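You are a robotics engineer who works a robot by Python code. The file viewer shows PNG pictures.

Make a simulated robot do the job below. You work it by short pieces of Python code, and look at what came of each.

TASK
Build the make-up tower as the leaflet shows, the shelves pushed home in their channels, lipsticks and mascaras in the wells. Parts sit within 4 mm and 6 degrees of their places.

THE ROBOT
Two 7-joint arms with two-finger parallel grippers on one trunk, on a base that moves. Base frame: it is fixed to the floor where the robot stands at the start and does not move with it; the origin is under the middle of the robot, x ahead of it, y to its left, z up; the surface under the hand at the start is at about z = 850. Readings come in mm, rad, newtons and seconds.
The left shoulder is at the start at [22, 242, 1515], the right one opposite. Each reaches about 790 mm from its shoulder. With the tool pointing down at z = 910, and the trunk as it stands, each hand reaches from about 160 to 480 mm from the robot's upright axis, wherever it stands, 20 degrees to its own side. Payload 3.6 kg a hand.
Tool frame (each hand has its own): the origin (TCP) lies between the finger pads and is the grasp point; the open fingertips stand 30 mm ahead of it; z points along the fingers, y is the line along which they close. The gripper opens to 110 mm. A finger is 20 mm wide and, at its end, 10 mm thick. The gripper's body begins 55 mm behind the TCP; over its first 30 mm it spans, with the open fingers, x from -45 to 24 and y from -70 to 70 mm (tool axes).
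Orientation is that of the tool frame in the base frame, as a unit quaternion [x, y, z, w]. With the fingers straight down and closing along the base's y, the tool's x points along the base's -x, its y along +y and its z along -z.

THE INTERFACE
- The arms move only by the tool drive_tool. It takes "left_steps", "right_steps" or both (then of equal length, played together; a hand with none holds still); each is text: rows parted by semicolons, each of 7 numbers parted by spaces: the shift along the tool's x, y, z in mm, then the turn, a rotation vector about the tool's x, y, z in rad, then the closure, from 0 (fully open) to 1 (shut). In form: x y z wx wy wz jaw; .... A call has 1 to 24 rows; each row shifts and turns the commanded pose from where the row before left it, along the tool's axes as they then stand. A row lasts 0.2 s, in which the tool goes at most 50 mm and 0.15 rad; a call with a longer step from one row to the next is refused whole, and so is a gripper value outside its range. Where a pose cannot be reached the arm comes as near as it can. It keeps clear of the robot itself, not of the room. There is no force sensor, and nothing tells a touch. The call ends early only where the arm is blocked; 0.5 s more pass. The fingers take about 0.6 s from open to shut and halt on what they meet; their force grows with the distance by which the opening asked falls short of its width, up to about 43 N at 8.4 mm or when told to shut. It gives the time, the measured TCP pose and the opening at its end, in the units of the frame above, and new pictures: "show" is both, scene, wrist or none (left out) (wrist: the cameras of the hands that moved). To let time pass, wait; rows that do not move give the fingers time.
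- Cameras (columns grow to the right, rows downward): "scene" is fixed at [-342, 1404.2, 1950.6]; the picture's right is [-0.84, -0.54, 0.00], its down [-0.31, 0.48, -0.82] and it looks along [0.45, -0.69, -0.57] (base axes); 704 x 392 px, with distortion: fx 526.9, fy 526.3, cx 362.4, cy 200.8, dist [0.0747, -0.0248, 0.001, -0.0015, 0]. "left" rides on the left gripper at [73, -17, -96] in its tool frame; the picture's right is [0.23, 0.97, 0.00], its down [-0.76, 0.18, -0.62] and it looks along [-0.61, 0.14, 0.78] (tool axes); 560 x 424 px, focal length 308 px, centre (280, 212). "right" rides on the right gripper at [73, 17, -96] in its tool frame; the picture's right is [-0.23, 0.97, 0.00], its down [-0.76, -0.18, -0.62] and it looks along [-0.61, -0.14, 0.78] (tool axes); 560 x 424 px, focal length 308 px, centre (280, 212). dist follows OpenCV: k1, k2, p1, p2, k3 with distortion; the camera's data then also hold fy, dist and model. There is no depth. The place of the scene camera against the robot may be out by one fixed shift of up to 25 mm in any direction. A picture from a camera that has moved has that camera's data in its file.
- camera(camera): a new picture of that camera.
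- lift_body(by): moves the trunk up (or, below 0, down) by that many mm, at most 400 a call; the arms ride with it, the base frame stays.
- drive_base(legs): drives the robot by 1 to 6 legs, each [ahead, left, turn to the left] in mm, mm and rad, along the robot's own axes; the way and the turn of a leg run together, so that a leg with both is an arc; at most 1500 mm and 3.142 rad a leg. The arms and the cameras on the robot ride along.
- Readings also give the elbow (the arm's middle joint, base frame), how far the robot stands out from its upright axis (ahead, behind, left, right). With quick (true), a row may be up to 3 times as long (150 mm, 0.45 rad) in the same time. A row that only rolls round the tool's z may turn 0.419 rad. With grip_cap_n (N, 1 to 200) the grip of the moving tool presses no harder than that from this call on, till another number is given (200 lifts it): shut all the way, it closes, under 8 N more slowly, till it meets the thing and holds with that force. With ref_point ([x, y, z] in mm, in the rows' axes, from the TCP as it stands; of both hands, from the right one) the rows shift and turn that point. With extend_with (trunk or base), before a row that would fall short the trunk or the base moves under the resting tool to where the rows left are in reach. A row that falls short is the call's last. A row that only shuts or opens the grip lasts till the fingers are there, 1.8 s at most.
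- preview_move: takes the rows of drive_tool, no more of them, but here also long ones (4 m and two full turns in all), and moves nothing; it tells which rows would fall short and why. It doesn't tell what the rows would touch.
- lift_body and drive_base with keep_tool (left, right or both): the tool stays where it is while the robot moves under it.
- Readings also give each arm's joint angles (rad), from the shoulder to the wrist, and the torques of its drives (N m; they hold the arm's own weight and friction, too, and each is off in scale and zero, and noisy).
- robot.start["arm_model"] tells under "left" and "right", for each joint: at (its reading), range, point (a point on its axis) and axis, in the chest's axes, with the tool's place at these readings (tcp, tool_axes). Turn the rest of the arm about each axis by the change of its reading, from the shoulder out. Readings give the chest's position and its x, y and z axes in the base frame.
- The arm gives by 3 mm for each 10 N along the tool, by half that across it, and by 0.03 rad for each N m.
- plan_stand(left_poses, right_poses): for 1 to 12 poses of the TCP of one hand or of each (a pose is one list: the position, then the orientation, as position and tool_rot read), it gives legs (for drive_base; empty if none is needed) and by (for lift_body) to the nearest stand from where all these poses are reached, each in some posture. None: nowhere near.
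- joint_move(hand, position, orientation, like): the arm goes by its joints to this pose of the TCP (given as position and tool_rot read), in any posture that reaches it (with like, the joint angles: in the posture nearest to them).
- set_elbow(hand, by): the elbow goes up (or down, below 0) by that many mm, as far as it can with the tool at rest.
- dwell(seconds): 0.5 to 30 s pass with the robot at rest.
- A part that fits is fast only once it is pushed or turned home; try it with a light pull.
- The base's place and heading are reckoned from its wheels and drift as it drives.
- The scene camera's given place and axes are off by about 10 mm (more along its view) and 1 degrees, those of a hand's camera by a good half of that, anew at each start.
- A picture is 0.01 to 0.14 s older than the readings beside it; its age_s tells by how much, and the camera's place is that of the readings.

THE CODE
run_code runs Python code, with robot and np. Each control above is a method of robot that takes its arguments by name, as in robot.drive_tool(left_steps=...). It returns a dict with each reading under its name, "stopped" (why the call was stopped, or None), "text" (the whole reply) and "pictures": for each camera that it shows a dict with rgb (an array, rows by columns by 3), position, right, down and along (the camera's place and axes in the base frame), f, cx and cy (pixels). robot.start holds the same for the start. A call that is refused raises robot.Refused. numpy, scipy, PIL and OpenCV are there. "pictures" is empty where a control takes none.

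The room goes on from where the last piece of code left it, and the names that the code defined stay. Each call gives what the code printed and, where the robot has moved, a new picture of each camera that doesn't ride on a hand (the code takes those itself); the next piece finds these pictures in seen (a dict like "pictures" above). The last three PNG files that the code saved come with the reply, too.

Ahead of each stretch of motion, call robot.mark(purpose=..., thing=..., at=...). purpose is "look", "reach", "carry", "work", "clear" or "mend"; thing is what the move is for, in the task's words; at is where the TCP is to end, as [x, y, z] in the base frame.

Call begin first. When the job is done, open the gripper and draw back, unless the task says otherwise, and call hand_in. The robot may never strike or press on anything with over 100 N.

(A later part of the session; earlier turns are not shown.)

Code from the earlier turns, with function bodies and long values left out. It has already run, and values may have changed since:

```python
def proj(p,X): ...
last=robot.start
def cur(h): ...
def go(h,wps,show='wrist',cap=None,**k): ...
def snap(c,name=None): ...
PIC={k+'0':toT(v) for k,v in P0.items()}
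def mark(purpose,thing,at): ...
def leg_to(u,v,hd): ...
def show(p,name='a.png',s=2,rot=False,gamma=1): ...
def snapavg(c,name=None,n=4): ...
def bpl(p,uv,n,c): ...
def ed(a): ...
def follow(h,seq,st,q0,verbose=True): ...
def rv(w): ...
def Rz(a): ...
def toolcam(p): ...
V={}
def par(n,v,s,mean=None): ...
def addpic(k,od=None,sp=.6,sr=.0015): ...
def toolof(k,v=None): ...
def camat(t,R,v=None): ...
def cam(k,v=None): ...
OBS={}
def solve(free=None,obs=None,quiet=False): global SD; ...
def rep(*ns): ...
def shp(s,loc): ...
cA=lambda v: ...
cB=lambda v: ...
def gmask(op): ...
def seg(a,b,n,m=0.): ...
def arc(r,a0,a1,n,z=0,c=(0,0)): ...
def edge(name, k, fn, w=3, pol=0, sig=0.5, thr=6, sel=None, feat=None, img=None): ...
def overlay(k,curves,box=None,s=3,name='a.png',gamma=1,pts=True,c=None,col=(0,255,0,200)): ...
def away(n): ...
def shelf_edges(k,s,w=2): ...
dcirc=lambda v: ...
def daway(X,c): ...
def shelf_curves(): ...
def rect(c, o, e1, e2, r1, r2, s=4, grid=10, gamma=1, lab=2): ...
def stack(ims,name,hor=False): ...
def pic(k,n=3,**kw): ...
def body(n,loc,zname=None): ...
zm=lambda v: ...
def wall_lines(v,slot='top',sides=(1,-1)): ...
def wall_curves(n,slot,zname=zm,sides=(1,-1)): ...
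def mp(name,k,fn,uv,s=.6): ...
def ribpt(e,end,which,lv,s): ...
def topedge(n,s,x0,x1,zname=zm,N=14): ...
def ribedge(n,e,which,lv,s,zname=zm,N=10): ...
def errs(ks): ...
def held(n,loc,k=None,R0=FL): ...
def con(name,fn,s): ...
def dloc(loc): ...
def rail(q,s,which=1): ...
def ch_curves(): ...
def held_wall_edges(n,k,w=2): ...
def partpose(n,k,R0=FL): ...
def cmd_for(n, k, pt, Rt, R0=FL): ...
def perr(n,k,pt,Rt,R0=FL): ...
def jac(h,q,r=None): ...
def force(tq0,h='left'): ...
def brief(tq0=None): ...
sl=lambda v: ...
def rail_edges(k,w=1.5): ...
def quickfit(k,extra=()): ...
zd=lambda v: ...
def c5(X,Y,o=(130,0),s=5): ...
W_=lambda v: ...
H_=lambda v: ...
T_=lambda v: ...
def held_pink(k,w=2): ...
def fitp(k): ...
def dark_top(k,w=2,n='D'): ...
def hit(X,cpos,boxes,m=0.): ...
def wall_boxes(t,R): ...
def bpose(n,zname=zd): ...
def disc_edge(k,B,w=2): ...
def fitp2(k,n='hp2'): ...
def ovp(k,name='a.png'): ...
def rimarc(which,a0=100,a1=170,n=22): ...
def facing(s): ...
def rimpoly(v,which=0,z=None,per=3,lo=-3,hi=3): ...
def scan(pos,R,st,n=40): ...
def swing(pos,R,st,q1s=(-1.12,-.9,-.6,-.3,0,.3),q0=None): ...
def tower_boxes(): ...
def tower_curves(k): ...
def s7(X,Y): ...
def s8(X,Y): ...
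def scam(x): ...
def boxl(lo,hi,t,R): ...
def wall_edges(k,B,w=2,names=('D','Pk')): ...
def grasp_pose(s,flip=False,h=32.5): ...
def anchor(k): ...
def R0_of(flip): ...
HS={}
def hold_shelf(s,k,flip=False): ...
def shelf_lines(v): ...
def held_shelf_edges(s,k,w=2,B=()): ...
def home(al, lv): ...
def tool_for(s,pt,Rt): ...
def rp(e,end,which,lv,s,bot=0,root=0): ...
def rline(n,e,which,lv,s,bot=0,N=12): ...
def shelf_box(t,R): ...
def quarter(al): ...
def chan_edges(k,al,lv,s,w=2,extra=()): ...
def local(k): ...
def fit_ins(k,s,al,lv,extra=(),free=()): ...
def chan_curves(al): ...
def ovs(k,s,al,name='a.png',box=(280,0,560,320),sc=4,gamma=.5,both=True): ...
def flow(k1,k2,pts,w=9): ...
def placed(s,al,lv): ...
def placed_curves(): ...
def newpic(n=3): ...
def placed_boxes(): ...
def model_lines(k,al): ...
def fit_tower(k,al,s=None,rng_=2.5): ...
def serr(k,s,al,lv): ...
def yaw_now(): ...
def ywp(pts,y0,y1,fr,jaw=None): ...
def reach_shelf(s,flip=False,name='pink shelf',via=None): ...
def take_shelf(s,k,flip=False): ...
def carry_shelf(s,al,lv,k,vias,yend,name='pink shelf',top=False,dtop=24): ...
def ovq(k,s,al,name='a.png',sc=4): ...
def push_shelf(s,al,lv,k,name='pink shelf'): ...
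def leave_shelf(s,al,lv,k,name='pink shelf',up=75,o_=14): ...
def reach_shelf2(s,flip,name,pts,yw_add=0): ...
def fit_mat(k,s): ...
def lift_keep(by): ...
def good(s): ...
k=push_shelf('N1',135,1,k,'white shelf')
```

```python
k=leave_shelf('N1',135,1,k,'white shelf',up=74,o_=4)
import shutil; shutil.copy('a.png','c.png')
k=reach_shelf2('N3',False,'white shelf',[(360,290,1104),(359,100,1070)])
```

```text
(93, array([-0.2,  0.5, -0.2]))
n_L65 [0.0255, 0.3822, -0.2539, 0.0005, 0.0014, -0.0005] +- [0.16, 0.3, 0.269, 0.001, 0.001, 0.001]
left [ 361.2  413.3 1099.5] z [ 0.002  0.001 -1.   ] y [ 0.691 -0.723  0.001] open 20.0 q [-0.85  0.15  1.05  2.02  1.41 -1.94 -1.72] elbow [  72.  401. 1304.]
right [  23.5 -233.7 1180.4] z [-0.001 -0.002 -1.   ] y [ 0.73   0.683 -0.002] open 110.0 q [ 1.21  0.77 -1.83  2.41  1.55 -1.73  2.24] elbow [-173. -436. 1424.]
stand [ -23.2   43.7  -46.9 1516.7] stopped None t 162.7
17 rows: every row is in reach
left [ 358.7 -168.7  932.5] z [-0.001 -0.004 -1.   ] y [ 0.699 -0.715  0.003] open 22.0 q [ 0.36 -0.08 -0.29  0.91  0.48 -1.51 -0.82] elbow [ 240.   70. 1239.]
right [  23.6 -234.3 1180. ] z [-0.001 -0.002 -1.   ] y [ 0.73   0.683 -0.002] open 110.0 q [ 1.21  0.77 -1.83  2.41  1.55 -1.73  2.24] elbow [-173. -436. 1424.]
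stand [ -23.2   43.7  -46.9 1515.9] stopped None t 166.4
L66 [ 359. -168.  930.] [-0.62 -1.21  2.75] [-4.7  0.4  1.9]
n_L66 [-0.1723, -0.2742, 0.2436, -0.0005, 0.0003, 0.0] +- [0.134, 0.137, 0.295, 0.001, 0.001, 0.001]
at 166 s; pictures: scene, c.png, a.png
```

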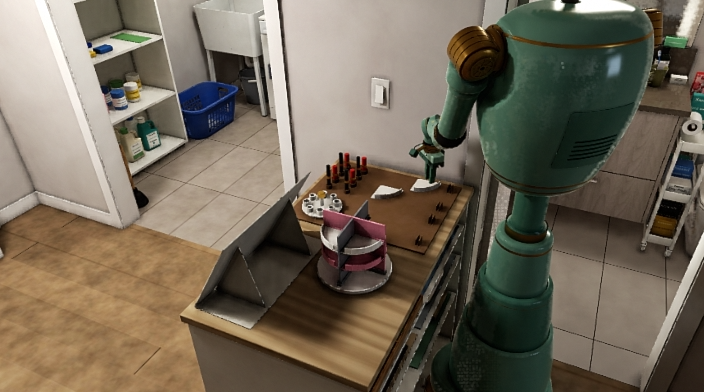

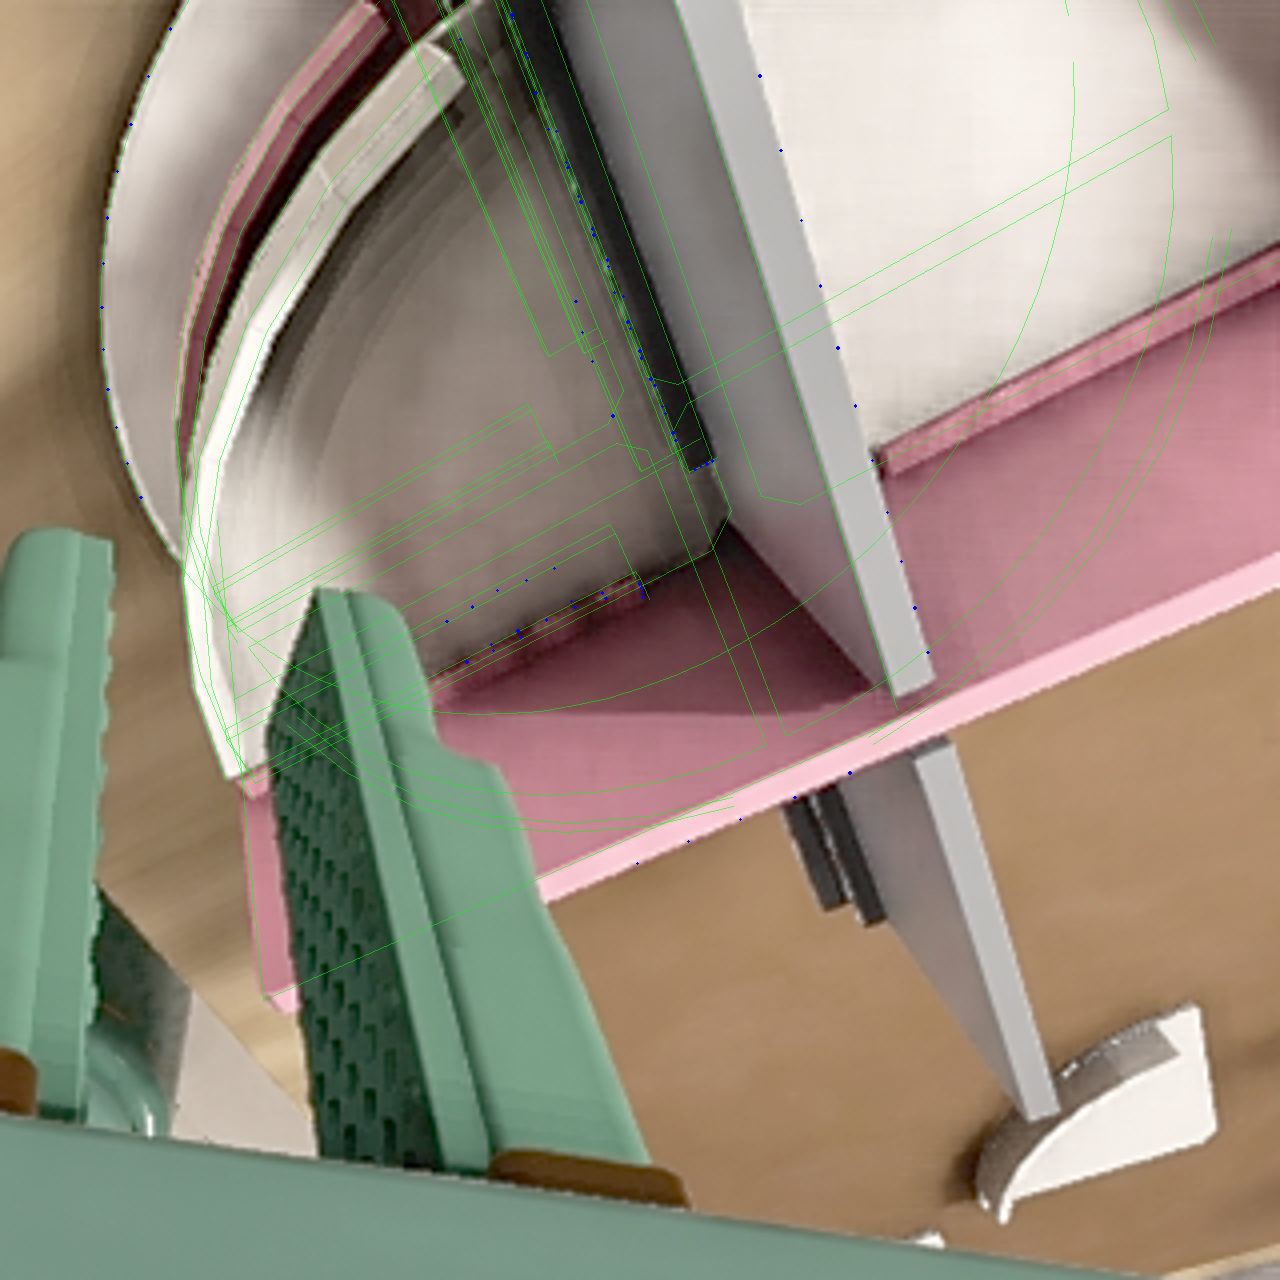

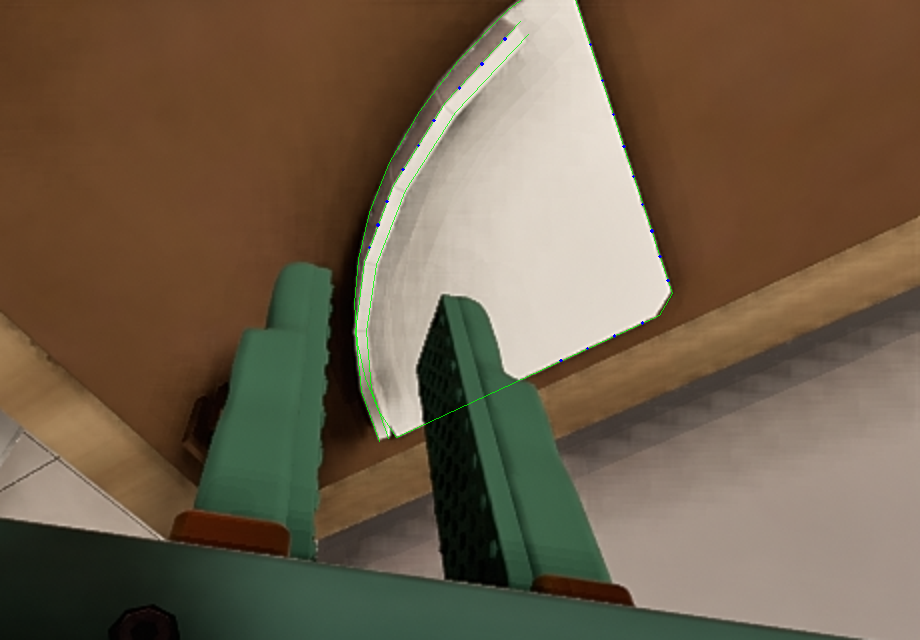

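```python
k=take_shelf('N3',k)
if good('N3'): k=carry_shelf('N3',225,1,k,[((348,-50,1000),-105),((322,140,1032),-55)],-45,name='white shelf')
```

```text
at [ 359.5 -168.7  892.7] lag [ 0.5 -0.4  0.8] open 3.3 F None None
hN3 [-0.103, 92.048, 32.407, -0.002, 0.006, -0.005] +- [0.188, 0.282, 0.296, 0.005, 0.005, 0.002]
n_L67 [-0.0, -0.0, -0.0, 0.0, 0.0, -0.0] +- [0.6, 0.6, 0.6, 0.002, 0.002, 0.002]
L67 [ 359. -168.  892.] [0.45 0.14 0.4 ] [-3.1  3.  -1.8]
18 rows: every row is in reach
left [ 354.3  265.9 1029.1] z [ 0.005 -0.003 -1.   ] y [0.717 0.697 0.002] open 3.3 q [-0.68  0.08  0.61  2.08  1.   -1.83  0.11] elbow [  80.  351. 1259.]
right [  23.4 -233.8 1180.2] z [ 0.  0. -1.] y [0.732 0.682 0.   ] open 110.0 q [ 1.21  0.78 -1.82  2.41  1.55 -1.73  2.24] elbow [-173. -436. 1424.]
stand [ -23.2   43.7  -46.9 1515.5] stopped None t 172.0
(55, array([1.5, 1.1, 0.5]))
L68 out 10.79 side 0.38 up 5.05 | roll -1.0 pitch 2.9 yaw -2.2 mrad | n [0.26 0.96 1.23]
L68 [ 354.  267. 1028.] [ 0.31 -0.15  2.13] [ 2.7 -1.4 -2.2]
at 172 s; pictures: scene, b.png, a.png
```

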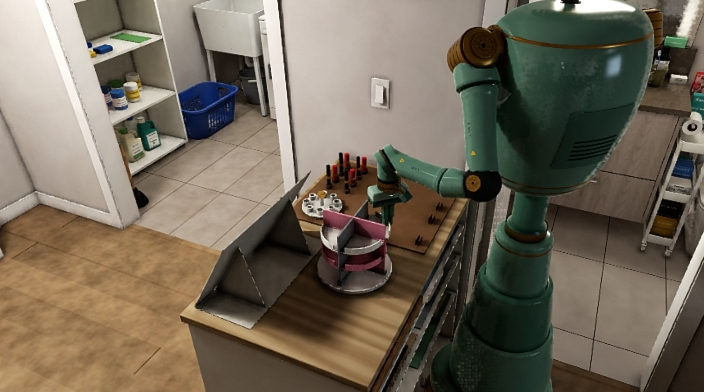

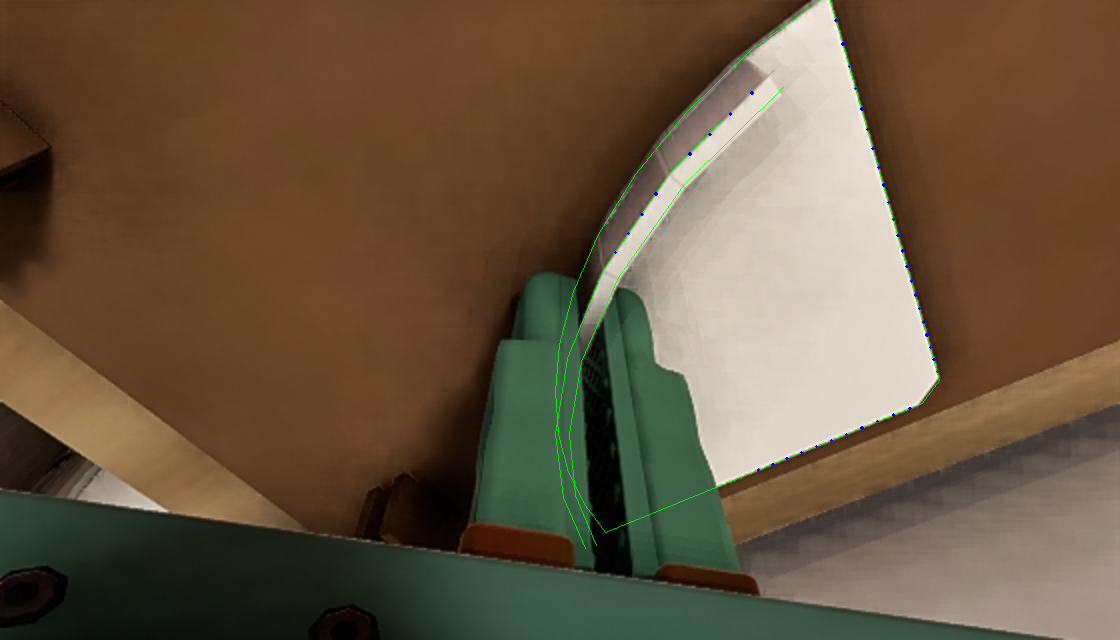

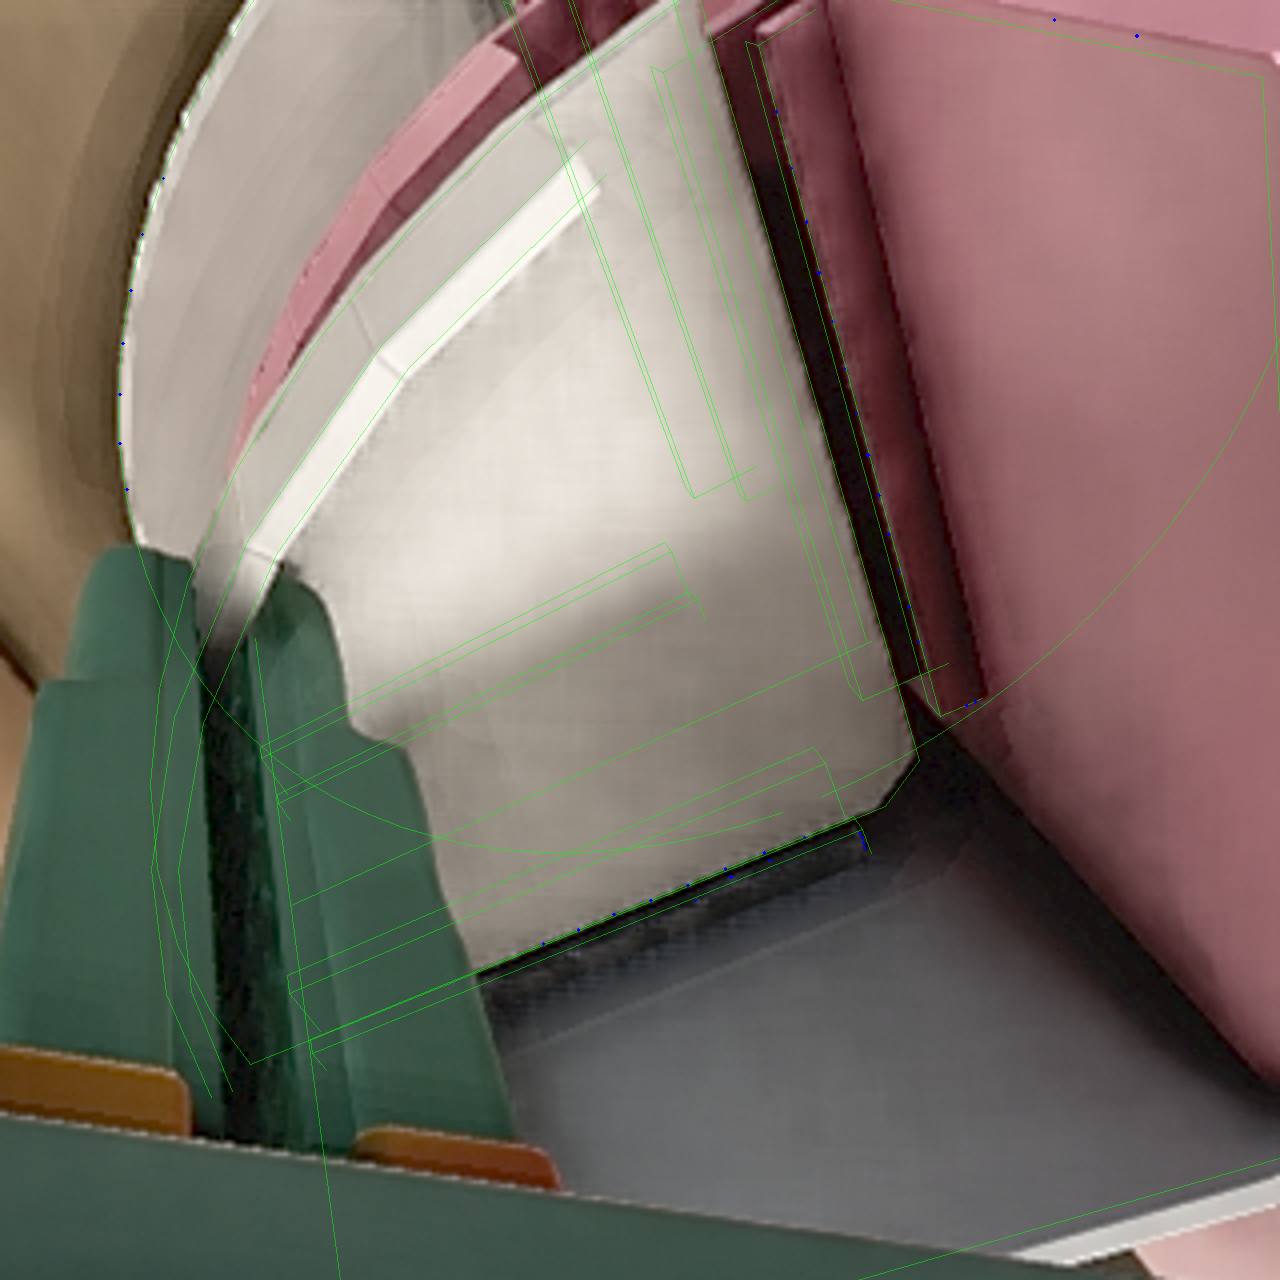

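```python
def refit_tops(k,al,s=None,w=6):
    B=tower_boxes()+placed_boxes()+(shelf_box(*partpose('h'+s,k,HS[s])) if s else []); sel=lambda X,c:~hit(X,c['position'],B,.8)
    for o_ in local(k): OBS.pop(o_)
    V['n_'+k][:]=0; L=model_lines(k,al)
    for it,ww in enumerate((w,3,2,1.5)):
        for n,(e,sd) in quarter(al).items():
            for nm,q in (('ct',-sd),('cu',sd)): edge(nm+n,k,topedge(n,q,e*10,e*95,zd,24),min(ww,4),thr=4,sig=.7)
        for nm,fn in L:
            if nm[:2]!='ct': edge(nm,k,fn,min(ww,1.5),thr=2.5,sig=.9,sel=sel)
        disc_edge(k,B,2); solve(['n_'+k],local(k),quiet=True); print(V['n_'+k].round(3))
refit_tops(k,225,'N3'); serr(k,'N3',225,1)
cs=chan_curves(225)+[topedge(n,q,-95,95,zd,12)(V) for n in ('D','Pk') for q in (1,-1)]
overlay(k,cs,(240,0,560,330),4,'a.png',gamma=.55,col=(0,255,0,130))
```

```text
[ 0.597  0.534 -0.545 -0.001  0.001 -0.   ]
[ 0.04   0.696 -0.35  -0.001  0.     0.001]
[ 0.211  0.746 -0.389 -0.001  0.001  0.001]
[ 0.16   0.727 -0.387 -0.001  0.001  0.001]
L68 out 10.99 side 0.53 up 3.48 | roll 0.4 pitch 3.8 yaw -2.4 mrad | n [ 0.16  0.73 -0.39]
at 172 s; pictures: a.png
```

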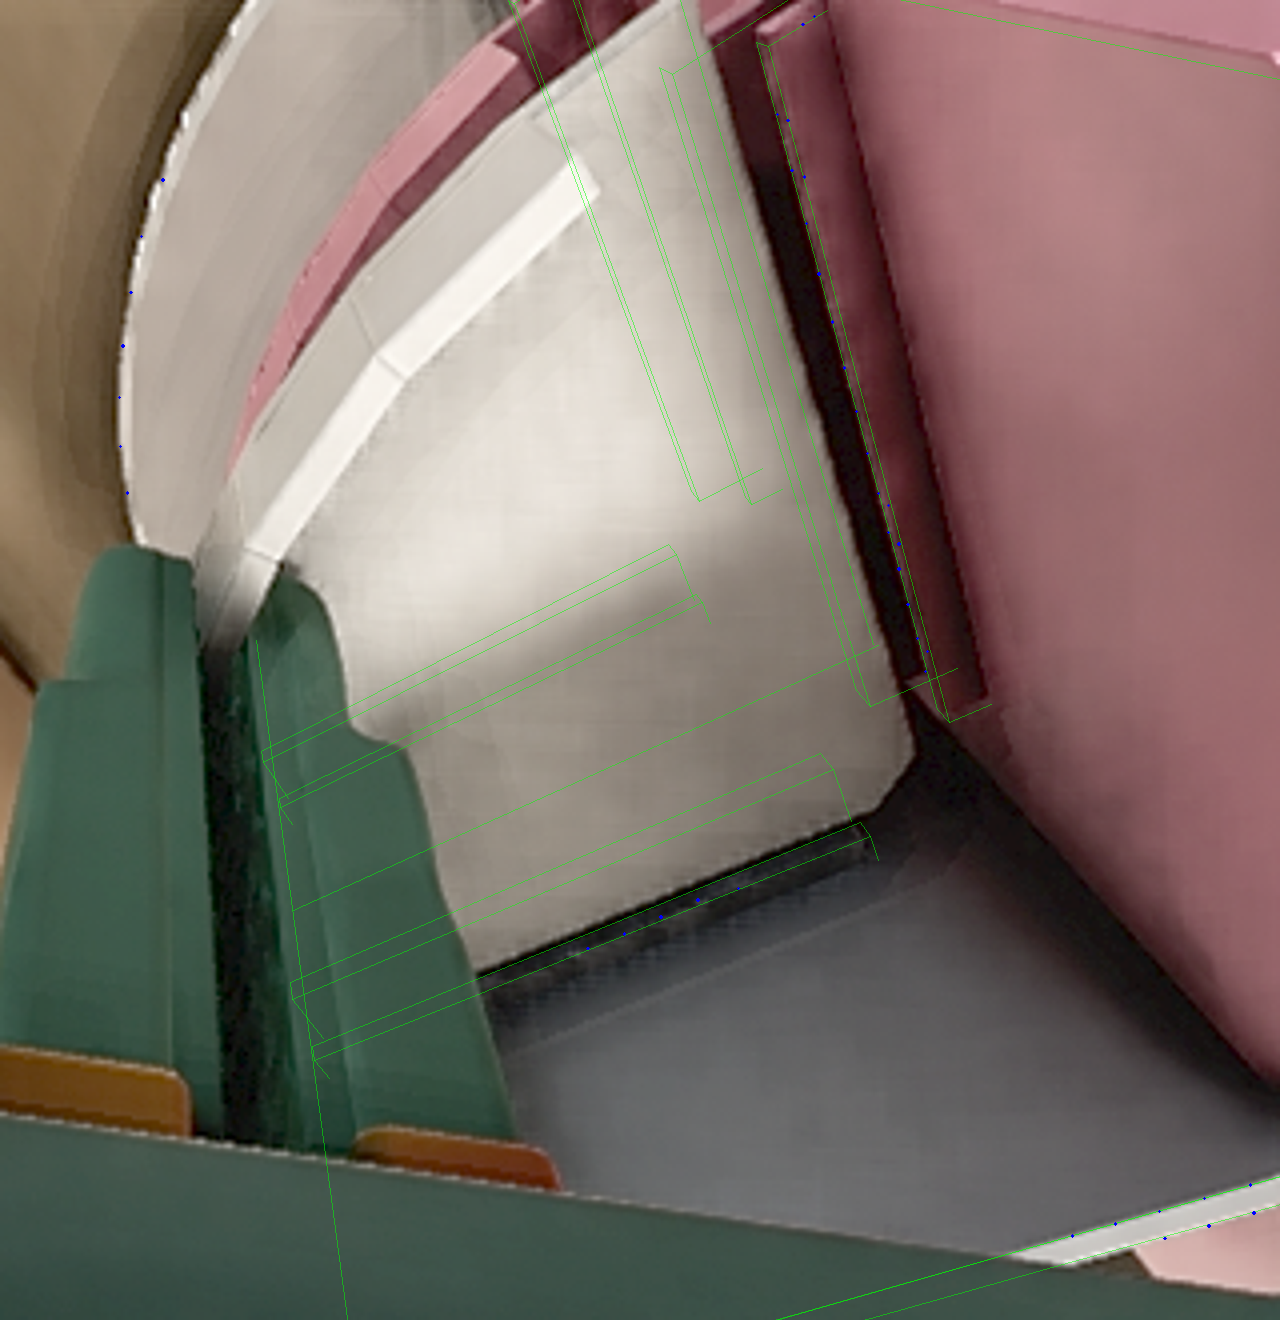

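```python
k=push_shelf('N3',225,1,k,'white shelf')
```

```text
at [ 362.1  275.3 1026.9] lag [-0.5  0.   1.7] open 3.3 F [ 1.8  1.9 -2.7] None
(53, array([-0.5, -0.5,  0.1]))
L69 out -0.44 side 0.23 up 0.56 | roll 0.0 pitch 4.6 yaw 4.0 mrad | n [-0.11 -0.4  -0.34]
at 174 s; pictures: scene, a.png
```

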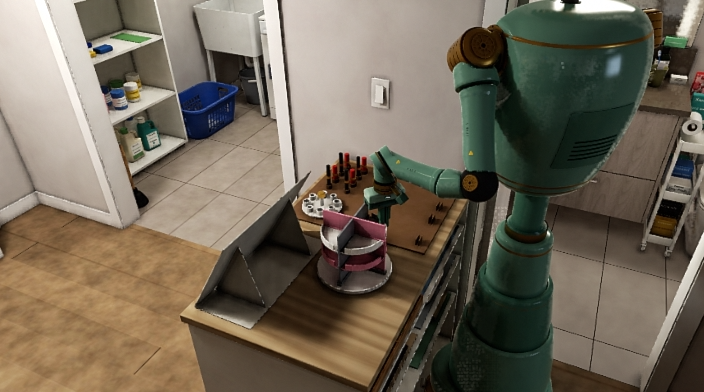

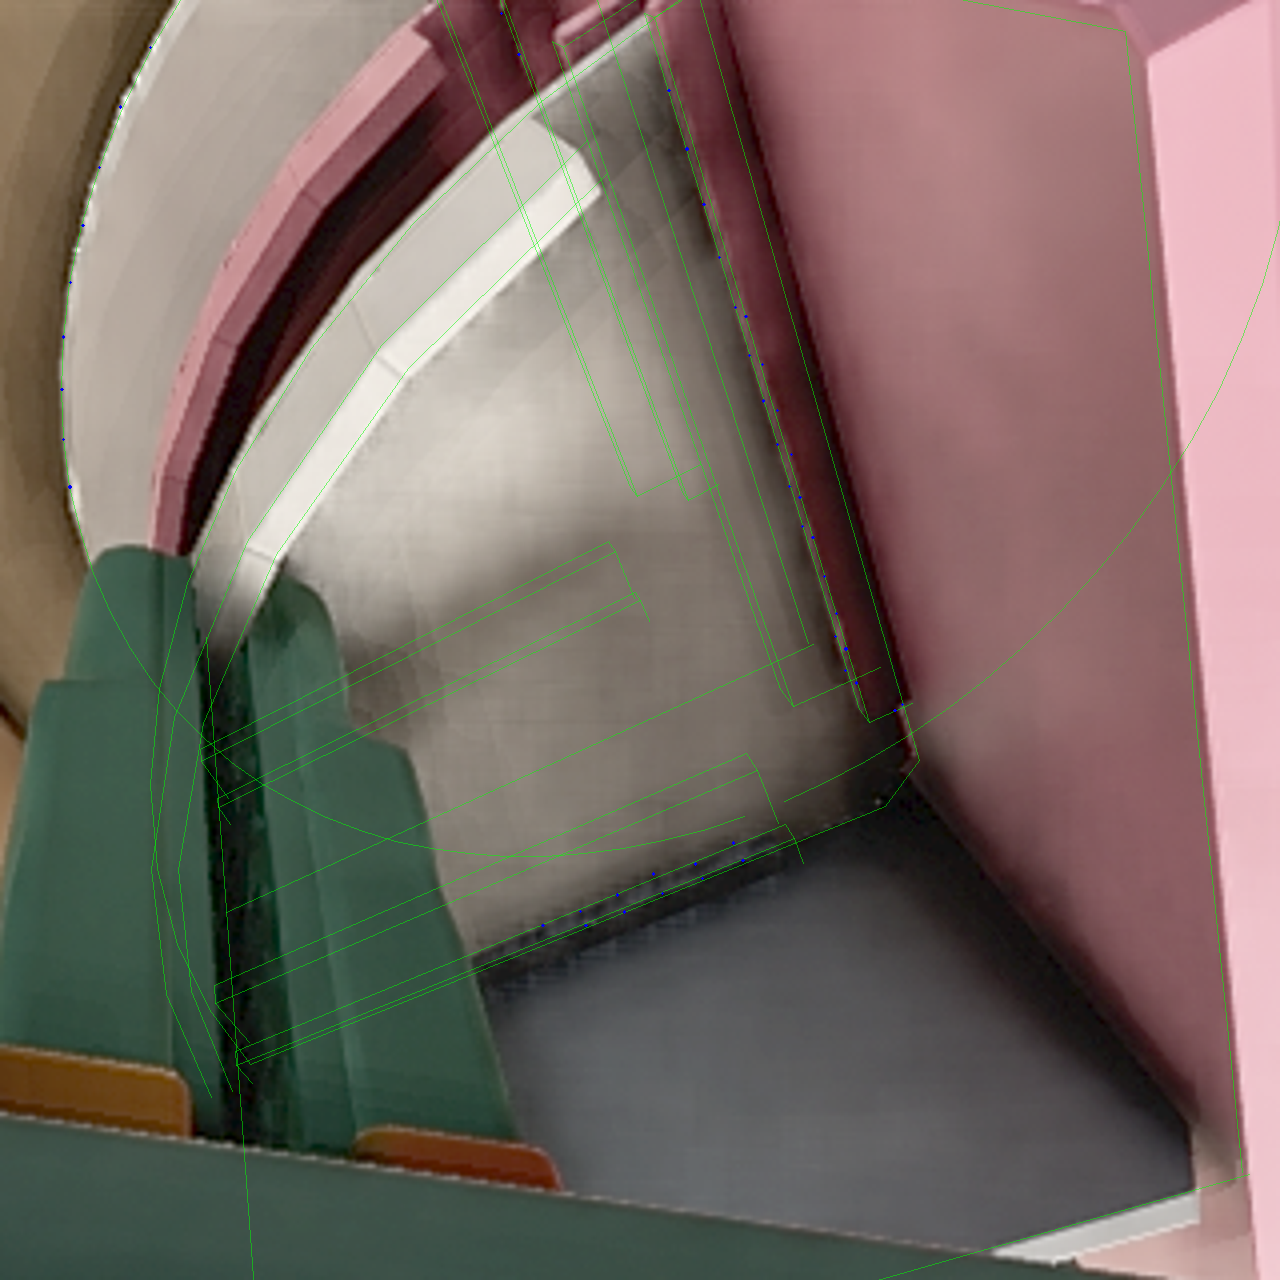

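```python
k=leave_shelf('N3',225,1,k,'white shelf',up=60,o_=14)
klast=k
print(last['chest axes'],last['chest position'],last['stands out'])
for kk in PIC:
    try:
        c_=cam(kk); X=np.array([[690,85,880],[640,-40,900],[712,-215,900]]); uv=proj(c_,X); dep=(X-c_['position'])@c_['along']
        vis=[(0<a<560 and 0<b<400 and d>0) for (a,b),d in zip(uv,dep)]
        if any(vis): print(kk,c_['position'].round(),uv.round().tolist(),dep.round(),vis)
    except Exception as e_: pass
```

```text
(94, array([ 0.8, -1.5,  0.5]))
n_L70 [1.3429, -1.0906, -0.5761, 0.0013, -0.001, -0.0011] +- [0.301, 0.162, 0.235, 0.001, 0.001, 0.001]
left [ 350.8  265.3 1086.4] z [ 0.006 -0.001 -1.   ] y [0.711 0.703 0.004] open 20.3 q [-0.72  0.1   0.67  2.27  1.19 -2.06  0.3 ] elbow [  76.  363. 1270.]
right [  23.4 -233.8 1180.2] z [-0.003 -0.001 -1.   ] y [ 0.73   0.683 -0.003] open 110.0 q [ 1.21  0.77 -1.83  2.41  1.55 -1.73  2.24] elbow [-173. -436. 1424.]
stand [ -23.2   43.7  -46.9 1515.8] stopped None t 175.5
[[0.7842, -0.6204, -0.0044], [0.6204, 0.7842, 0.0], [0.0034, -0.0028, 1.0]] [-25.5, 38.5, 1515.8] [320.0, 299.0, 480.0, 508.0]
left0 [ 354.  174. 1274.] [[214.0, 217.0], [126.0, 197.0], [27.0, 228.0]] [514. 462. 500.] [np.True_, np.True_, np.True_]
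L1 [ 374.   99. 1274.] [[384.0, 187.0], [299.0, 209.0], [240.0, 275.0]] [477. 478. 577.] [np.True_, np.True_, np.True_]
L2 [ 795.  359. 1317.] [[483.0, 66.0], [565.0, 109.0], [739.0, 53.0]] [409. 426. 382.] [np.True_, np.False_, np.False_]
L4 [ 420.  266. 1228.] [[544.0, 103.0], [484.0, 206.0], [509.0, 280.0]] [349. 417. 515.] [np.True_, np.True_, np.True_]
L7 [ 408.  426. 1154.] [[411.0, 301.0], [352.0, 351.0], [354.0, 395.0]] [463. 516. 634.] [np.True_, np.True_, np.True_]
L8 [ 411.  426. 1131.] [[415.0, 314.0], [353.0, 364.0], [355.0, 408.0]] [444. 498. 615.] [np.True_, np.True_, np.False_]
L9 [ 411.  424. 1127.] [[416.0, 316.0], [354.0, 366.0], [356.0, 410.0]] [440. 494. 611.] [np.True_, np.True_, np.False_]
L10 [ 411.  424. 1127.] [[416.0, 316.0], [354.0, 366.0], [356.0, 409.0]] [440. 494. 611.] [np.True_, np.True_, np.False_]
L11 [ 412.  425. 1129.] [[416.0, 315.0], [353.0, 365.0], [355.0, 408.0]] [442. 496. 614.] [np.True_, np.True_, np.False_]
L12 [ 411.  432. 1130.] [[413.0, 313.0], [352.0, 362.0], [354.0, 404.0]] [449. 504. 623.] [np.True_, np.True_, np.False_]
L13 [ 412.  428. 1132.] [[414.0, 316.0], [353.0, 367.0], [355.0, 410.0]] [446. 499. 615.] [np.True_, np.True_, np.False_]
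L14 [ 412.  425. 1150.] [[411.0, 301.0], [351.0, 351.0], [353.0, 395.0]] [458. 513. 631.] [np.True_, np.True_, np.True_]
L15 [ 410.  422. 1144.] [[412.0, 316.0], [352.0, 368.0], [354.0, 415.0]] [449. 498. 611.] [np.True_, np.True_, np.False_]
L16 [ 410.  423. 1134.] [[415.0, 322.0], [353.0, 375.0], [356.0, 421.0]] [441. 490. 603.] [np.True_, np.True_, np.False_]
L17 [ 410.  421. 1129.] [[416.0, 327.0], [354.0, 380.0], [357.0, 426.0]] [435. 484. 595.] [np.True_, np.True_, np.False_]
L18 [ 410.  423. 1129.] [[416.0, 324.0], [354.0, 377.0], [356.0, 422.0]] [438. 487. 600.] [np.True_, np.True_, np.False_]
L19 [ 411.  423. 1188.] [[403.0, 280.0], [348.0, 329.0], [350.0, 375.0]] [487. 541. 660.] [np.True_, np.True_, np.True_]
L20 [ 269.  143. 1184.] [[647.0, 140.0], [535.0, 228.0], [494.0, 313.0]] [332. 386. 505.] [np.False_, np.True_, np.True_]
L21 [ 271.  144. 1112.] [[718.0, 177.0], [576.0, 275.0], [520.0, 358.0]] [276. 330. 448.] [np.False_, np.False_, np.True_]
L42 [ 295.  303. 1055.] [[303.0, 383.0], [207.0, 408.0], [158.0, 442.0]] [421. 422. 521.] [np.True_, np.False_, np.False_]
L43 [ 303.  308. 1054.] [[294.0, 385.0], [197.0, 410.0], [148.0, 445.0]] [417. 417. 514.] [np.True_, np.False_, np.False_]
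L44 [ 292.  299. 1129.] [[301.0, 335.0], [216.0, 356.0], [169.0, 396.0]] [478. 478. 575.] [np.True_, np.True_, np.True_]
L58 [ 446.  448. 1116.] [[152.0, 326.0], [58.0, 349.0], [34.0, 393.0]] [434. 433. 529.] [np.True_, np.True_, np.True_]
L59 [ 441.  441. 1114.] [[162.0, 330.0], [69.0, 352.0], [44.0, 396.0]] [434. 434. 532.] [np.True_, np.True_, np.True_]
L60 [ 444.  446. 1187.] [[172.0, 287.0], [89.0, 307.0], [63.0, 354.0]] [491. 491. 588.] [np.True_, np.True_, np.True_]
L68 [ 295.  300. 1116.] [[300.0, 341.0], [213.0, 363.0], [166.0, 402.0]] [467. 467. 565.] [np.True_, np.True_, np.False_]
L69 [ 303.  307. 1113.] [[291.0, 342.0], [203.0, 364.0], [157.0, 403.0]] [463. 463. 560.] [np.True_, np.True_, np.False_]
L70 [ 293.  297. 1173.] [[298.0, 309.0], [219.0, 329.0], [173.0, 371.0]] [511. 510. 608.] [np.True_, np.True_, np.True_]
at 176 s; pictures: scene, a.png
```

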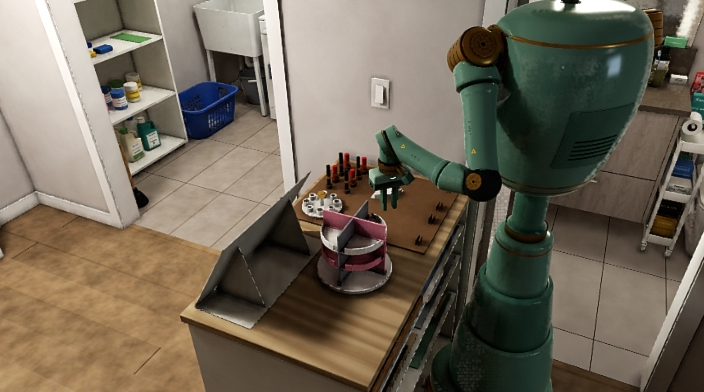

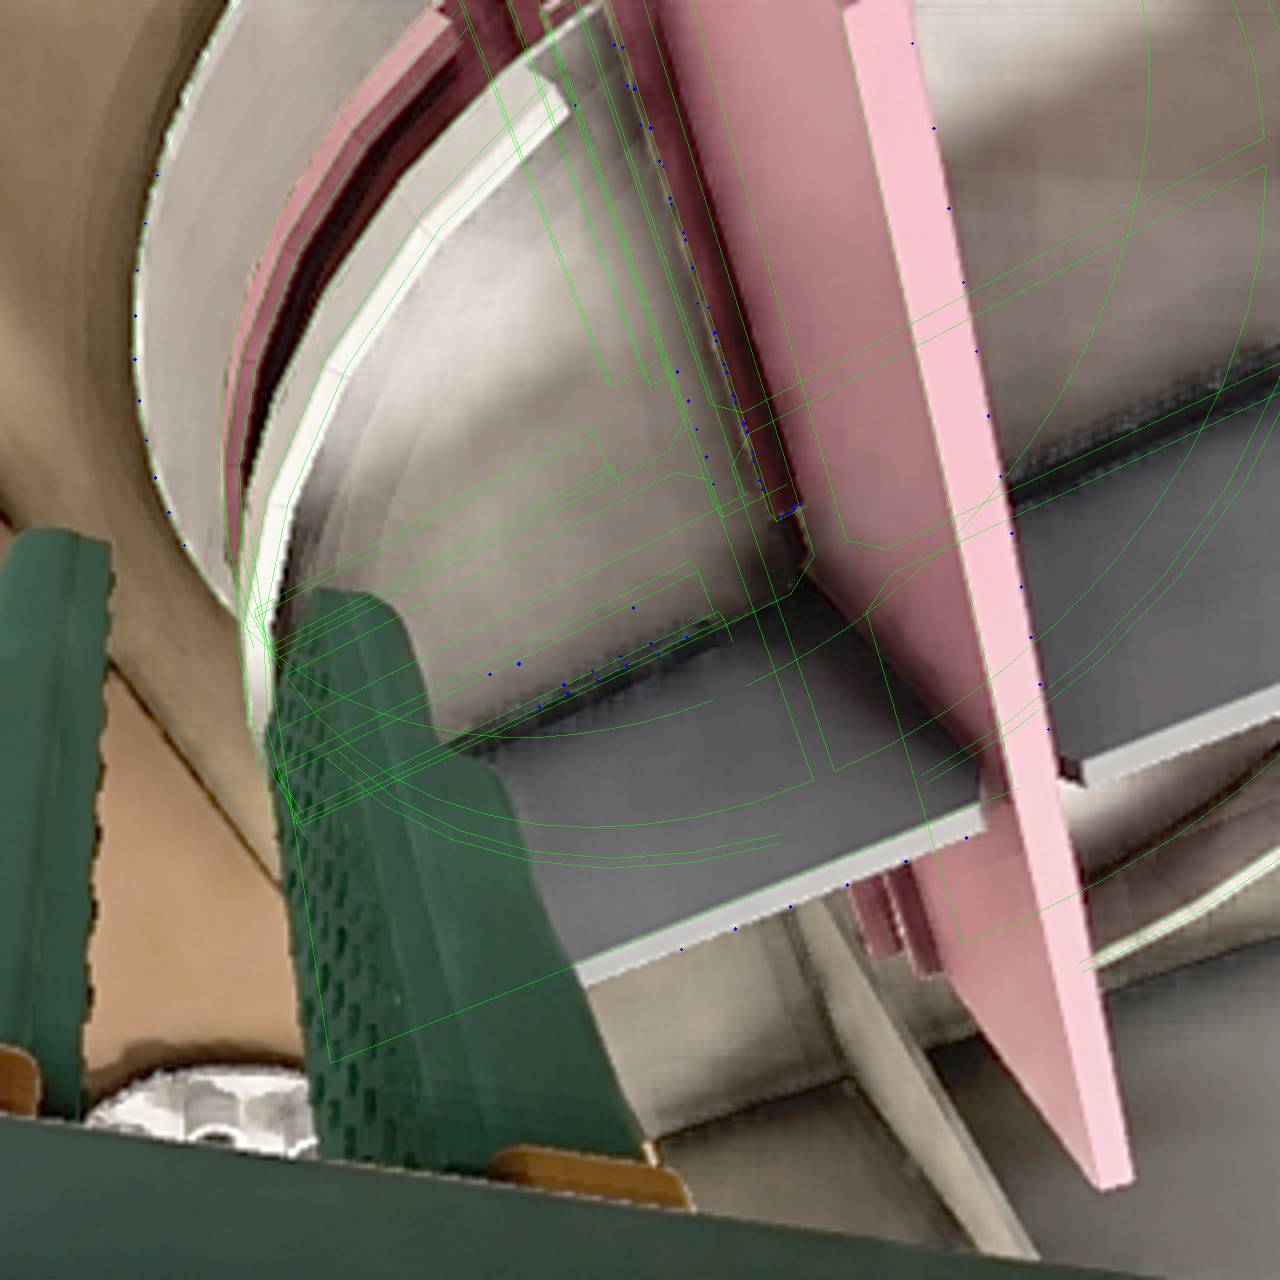

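```python
print(list(PIC))
overlay('L1',[],(200,110,460,310),5,'a.png',gamma=.7)
overlay('L4',[],(400,30,560,330),5,'b.png',gamma=.7)
overlay('left0',[],(0,110,290,290),5,'c.png',gamma=.7)
```

```text
['scene0', 'left0', 'right0', 'L1', 'R1', 'S1', 'LF1', 'L2', 'L3', 'L4', 'L5', 'L6', 'L7', 'L8', 'L9', 'L10', 'L11', 'S2', 'L12', 'L13', 'L14', 'L15', 'L16', 'L17', 'L18', 'L19', 'L20', 'L21', 'L22', 'L23', 'L24', 'S3', 'L25', 'L26', 'L27', 'L28', 'L29', 'L30', 'L31', 'S4', 'L32', 'S5', 'L33', 'L34', 'L35', 'L36', 'L37', 'S6', 'L38', 'L39', 'L40', 'L41', 'L42', 'L43', 'L44', 'L45', 'L46', 'L47', 'L48', 'L49', 'L50', 'L51', 'L52', 'L53', 'L54', 'L55', 'L56', 'L57', 'L58', 'L59', 'L60', 'L61', 'L62', 'L63', 'L64', 'L65', 'L66', 'L67', 'L68', 'L69', 'L70']
at 176 s; pictures: a.png, b.png, c.png
```

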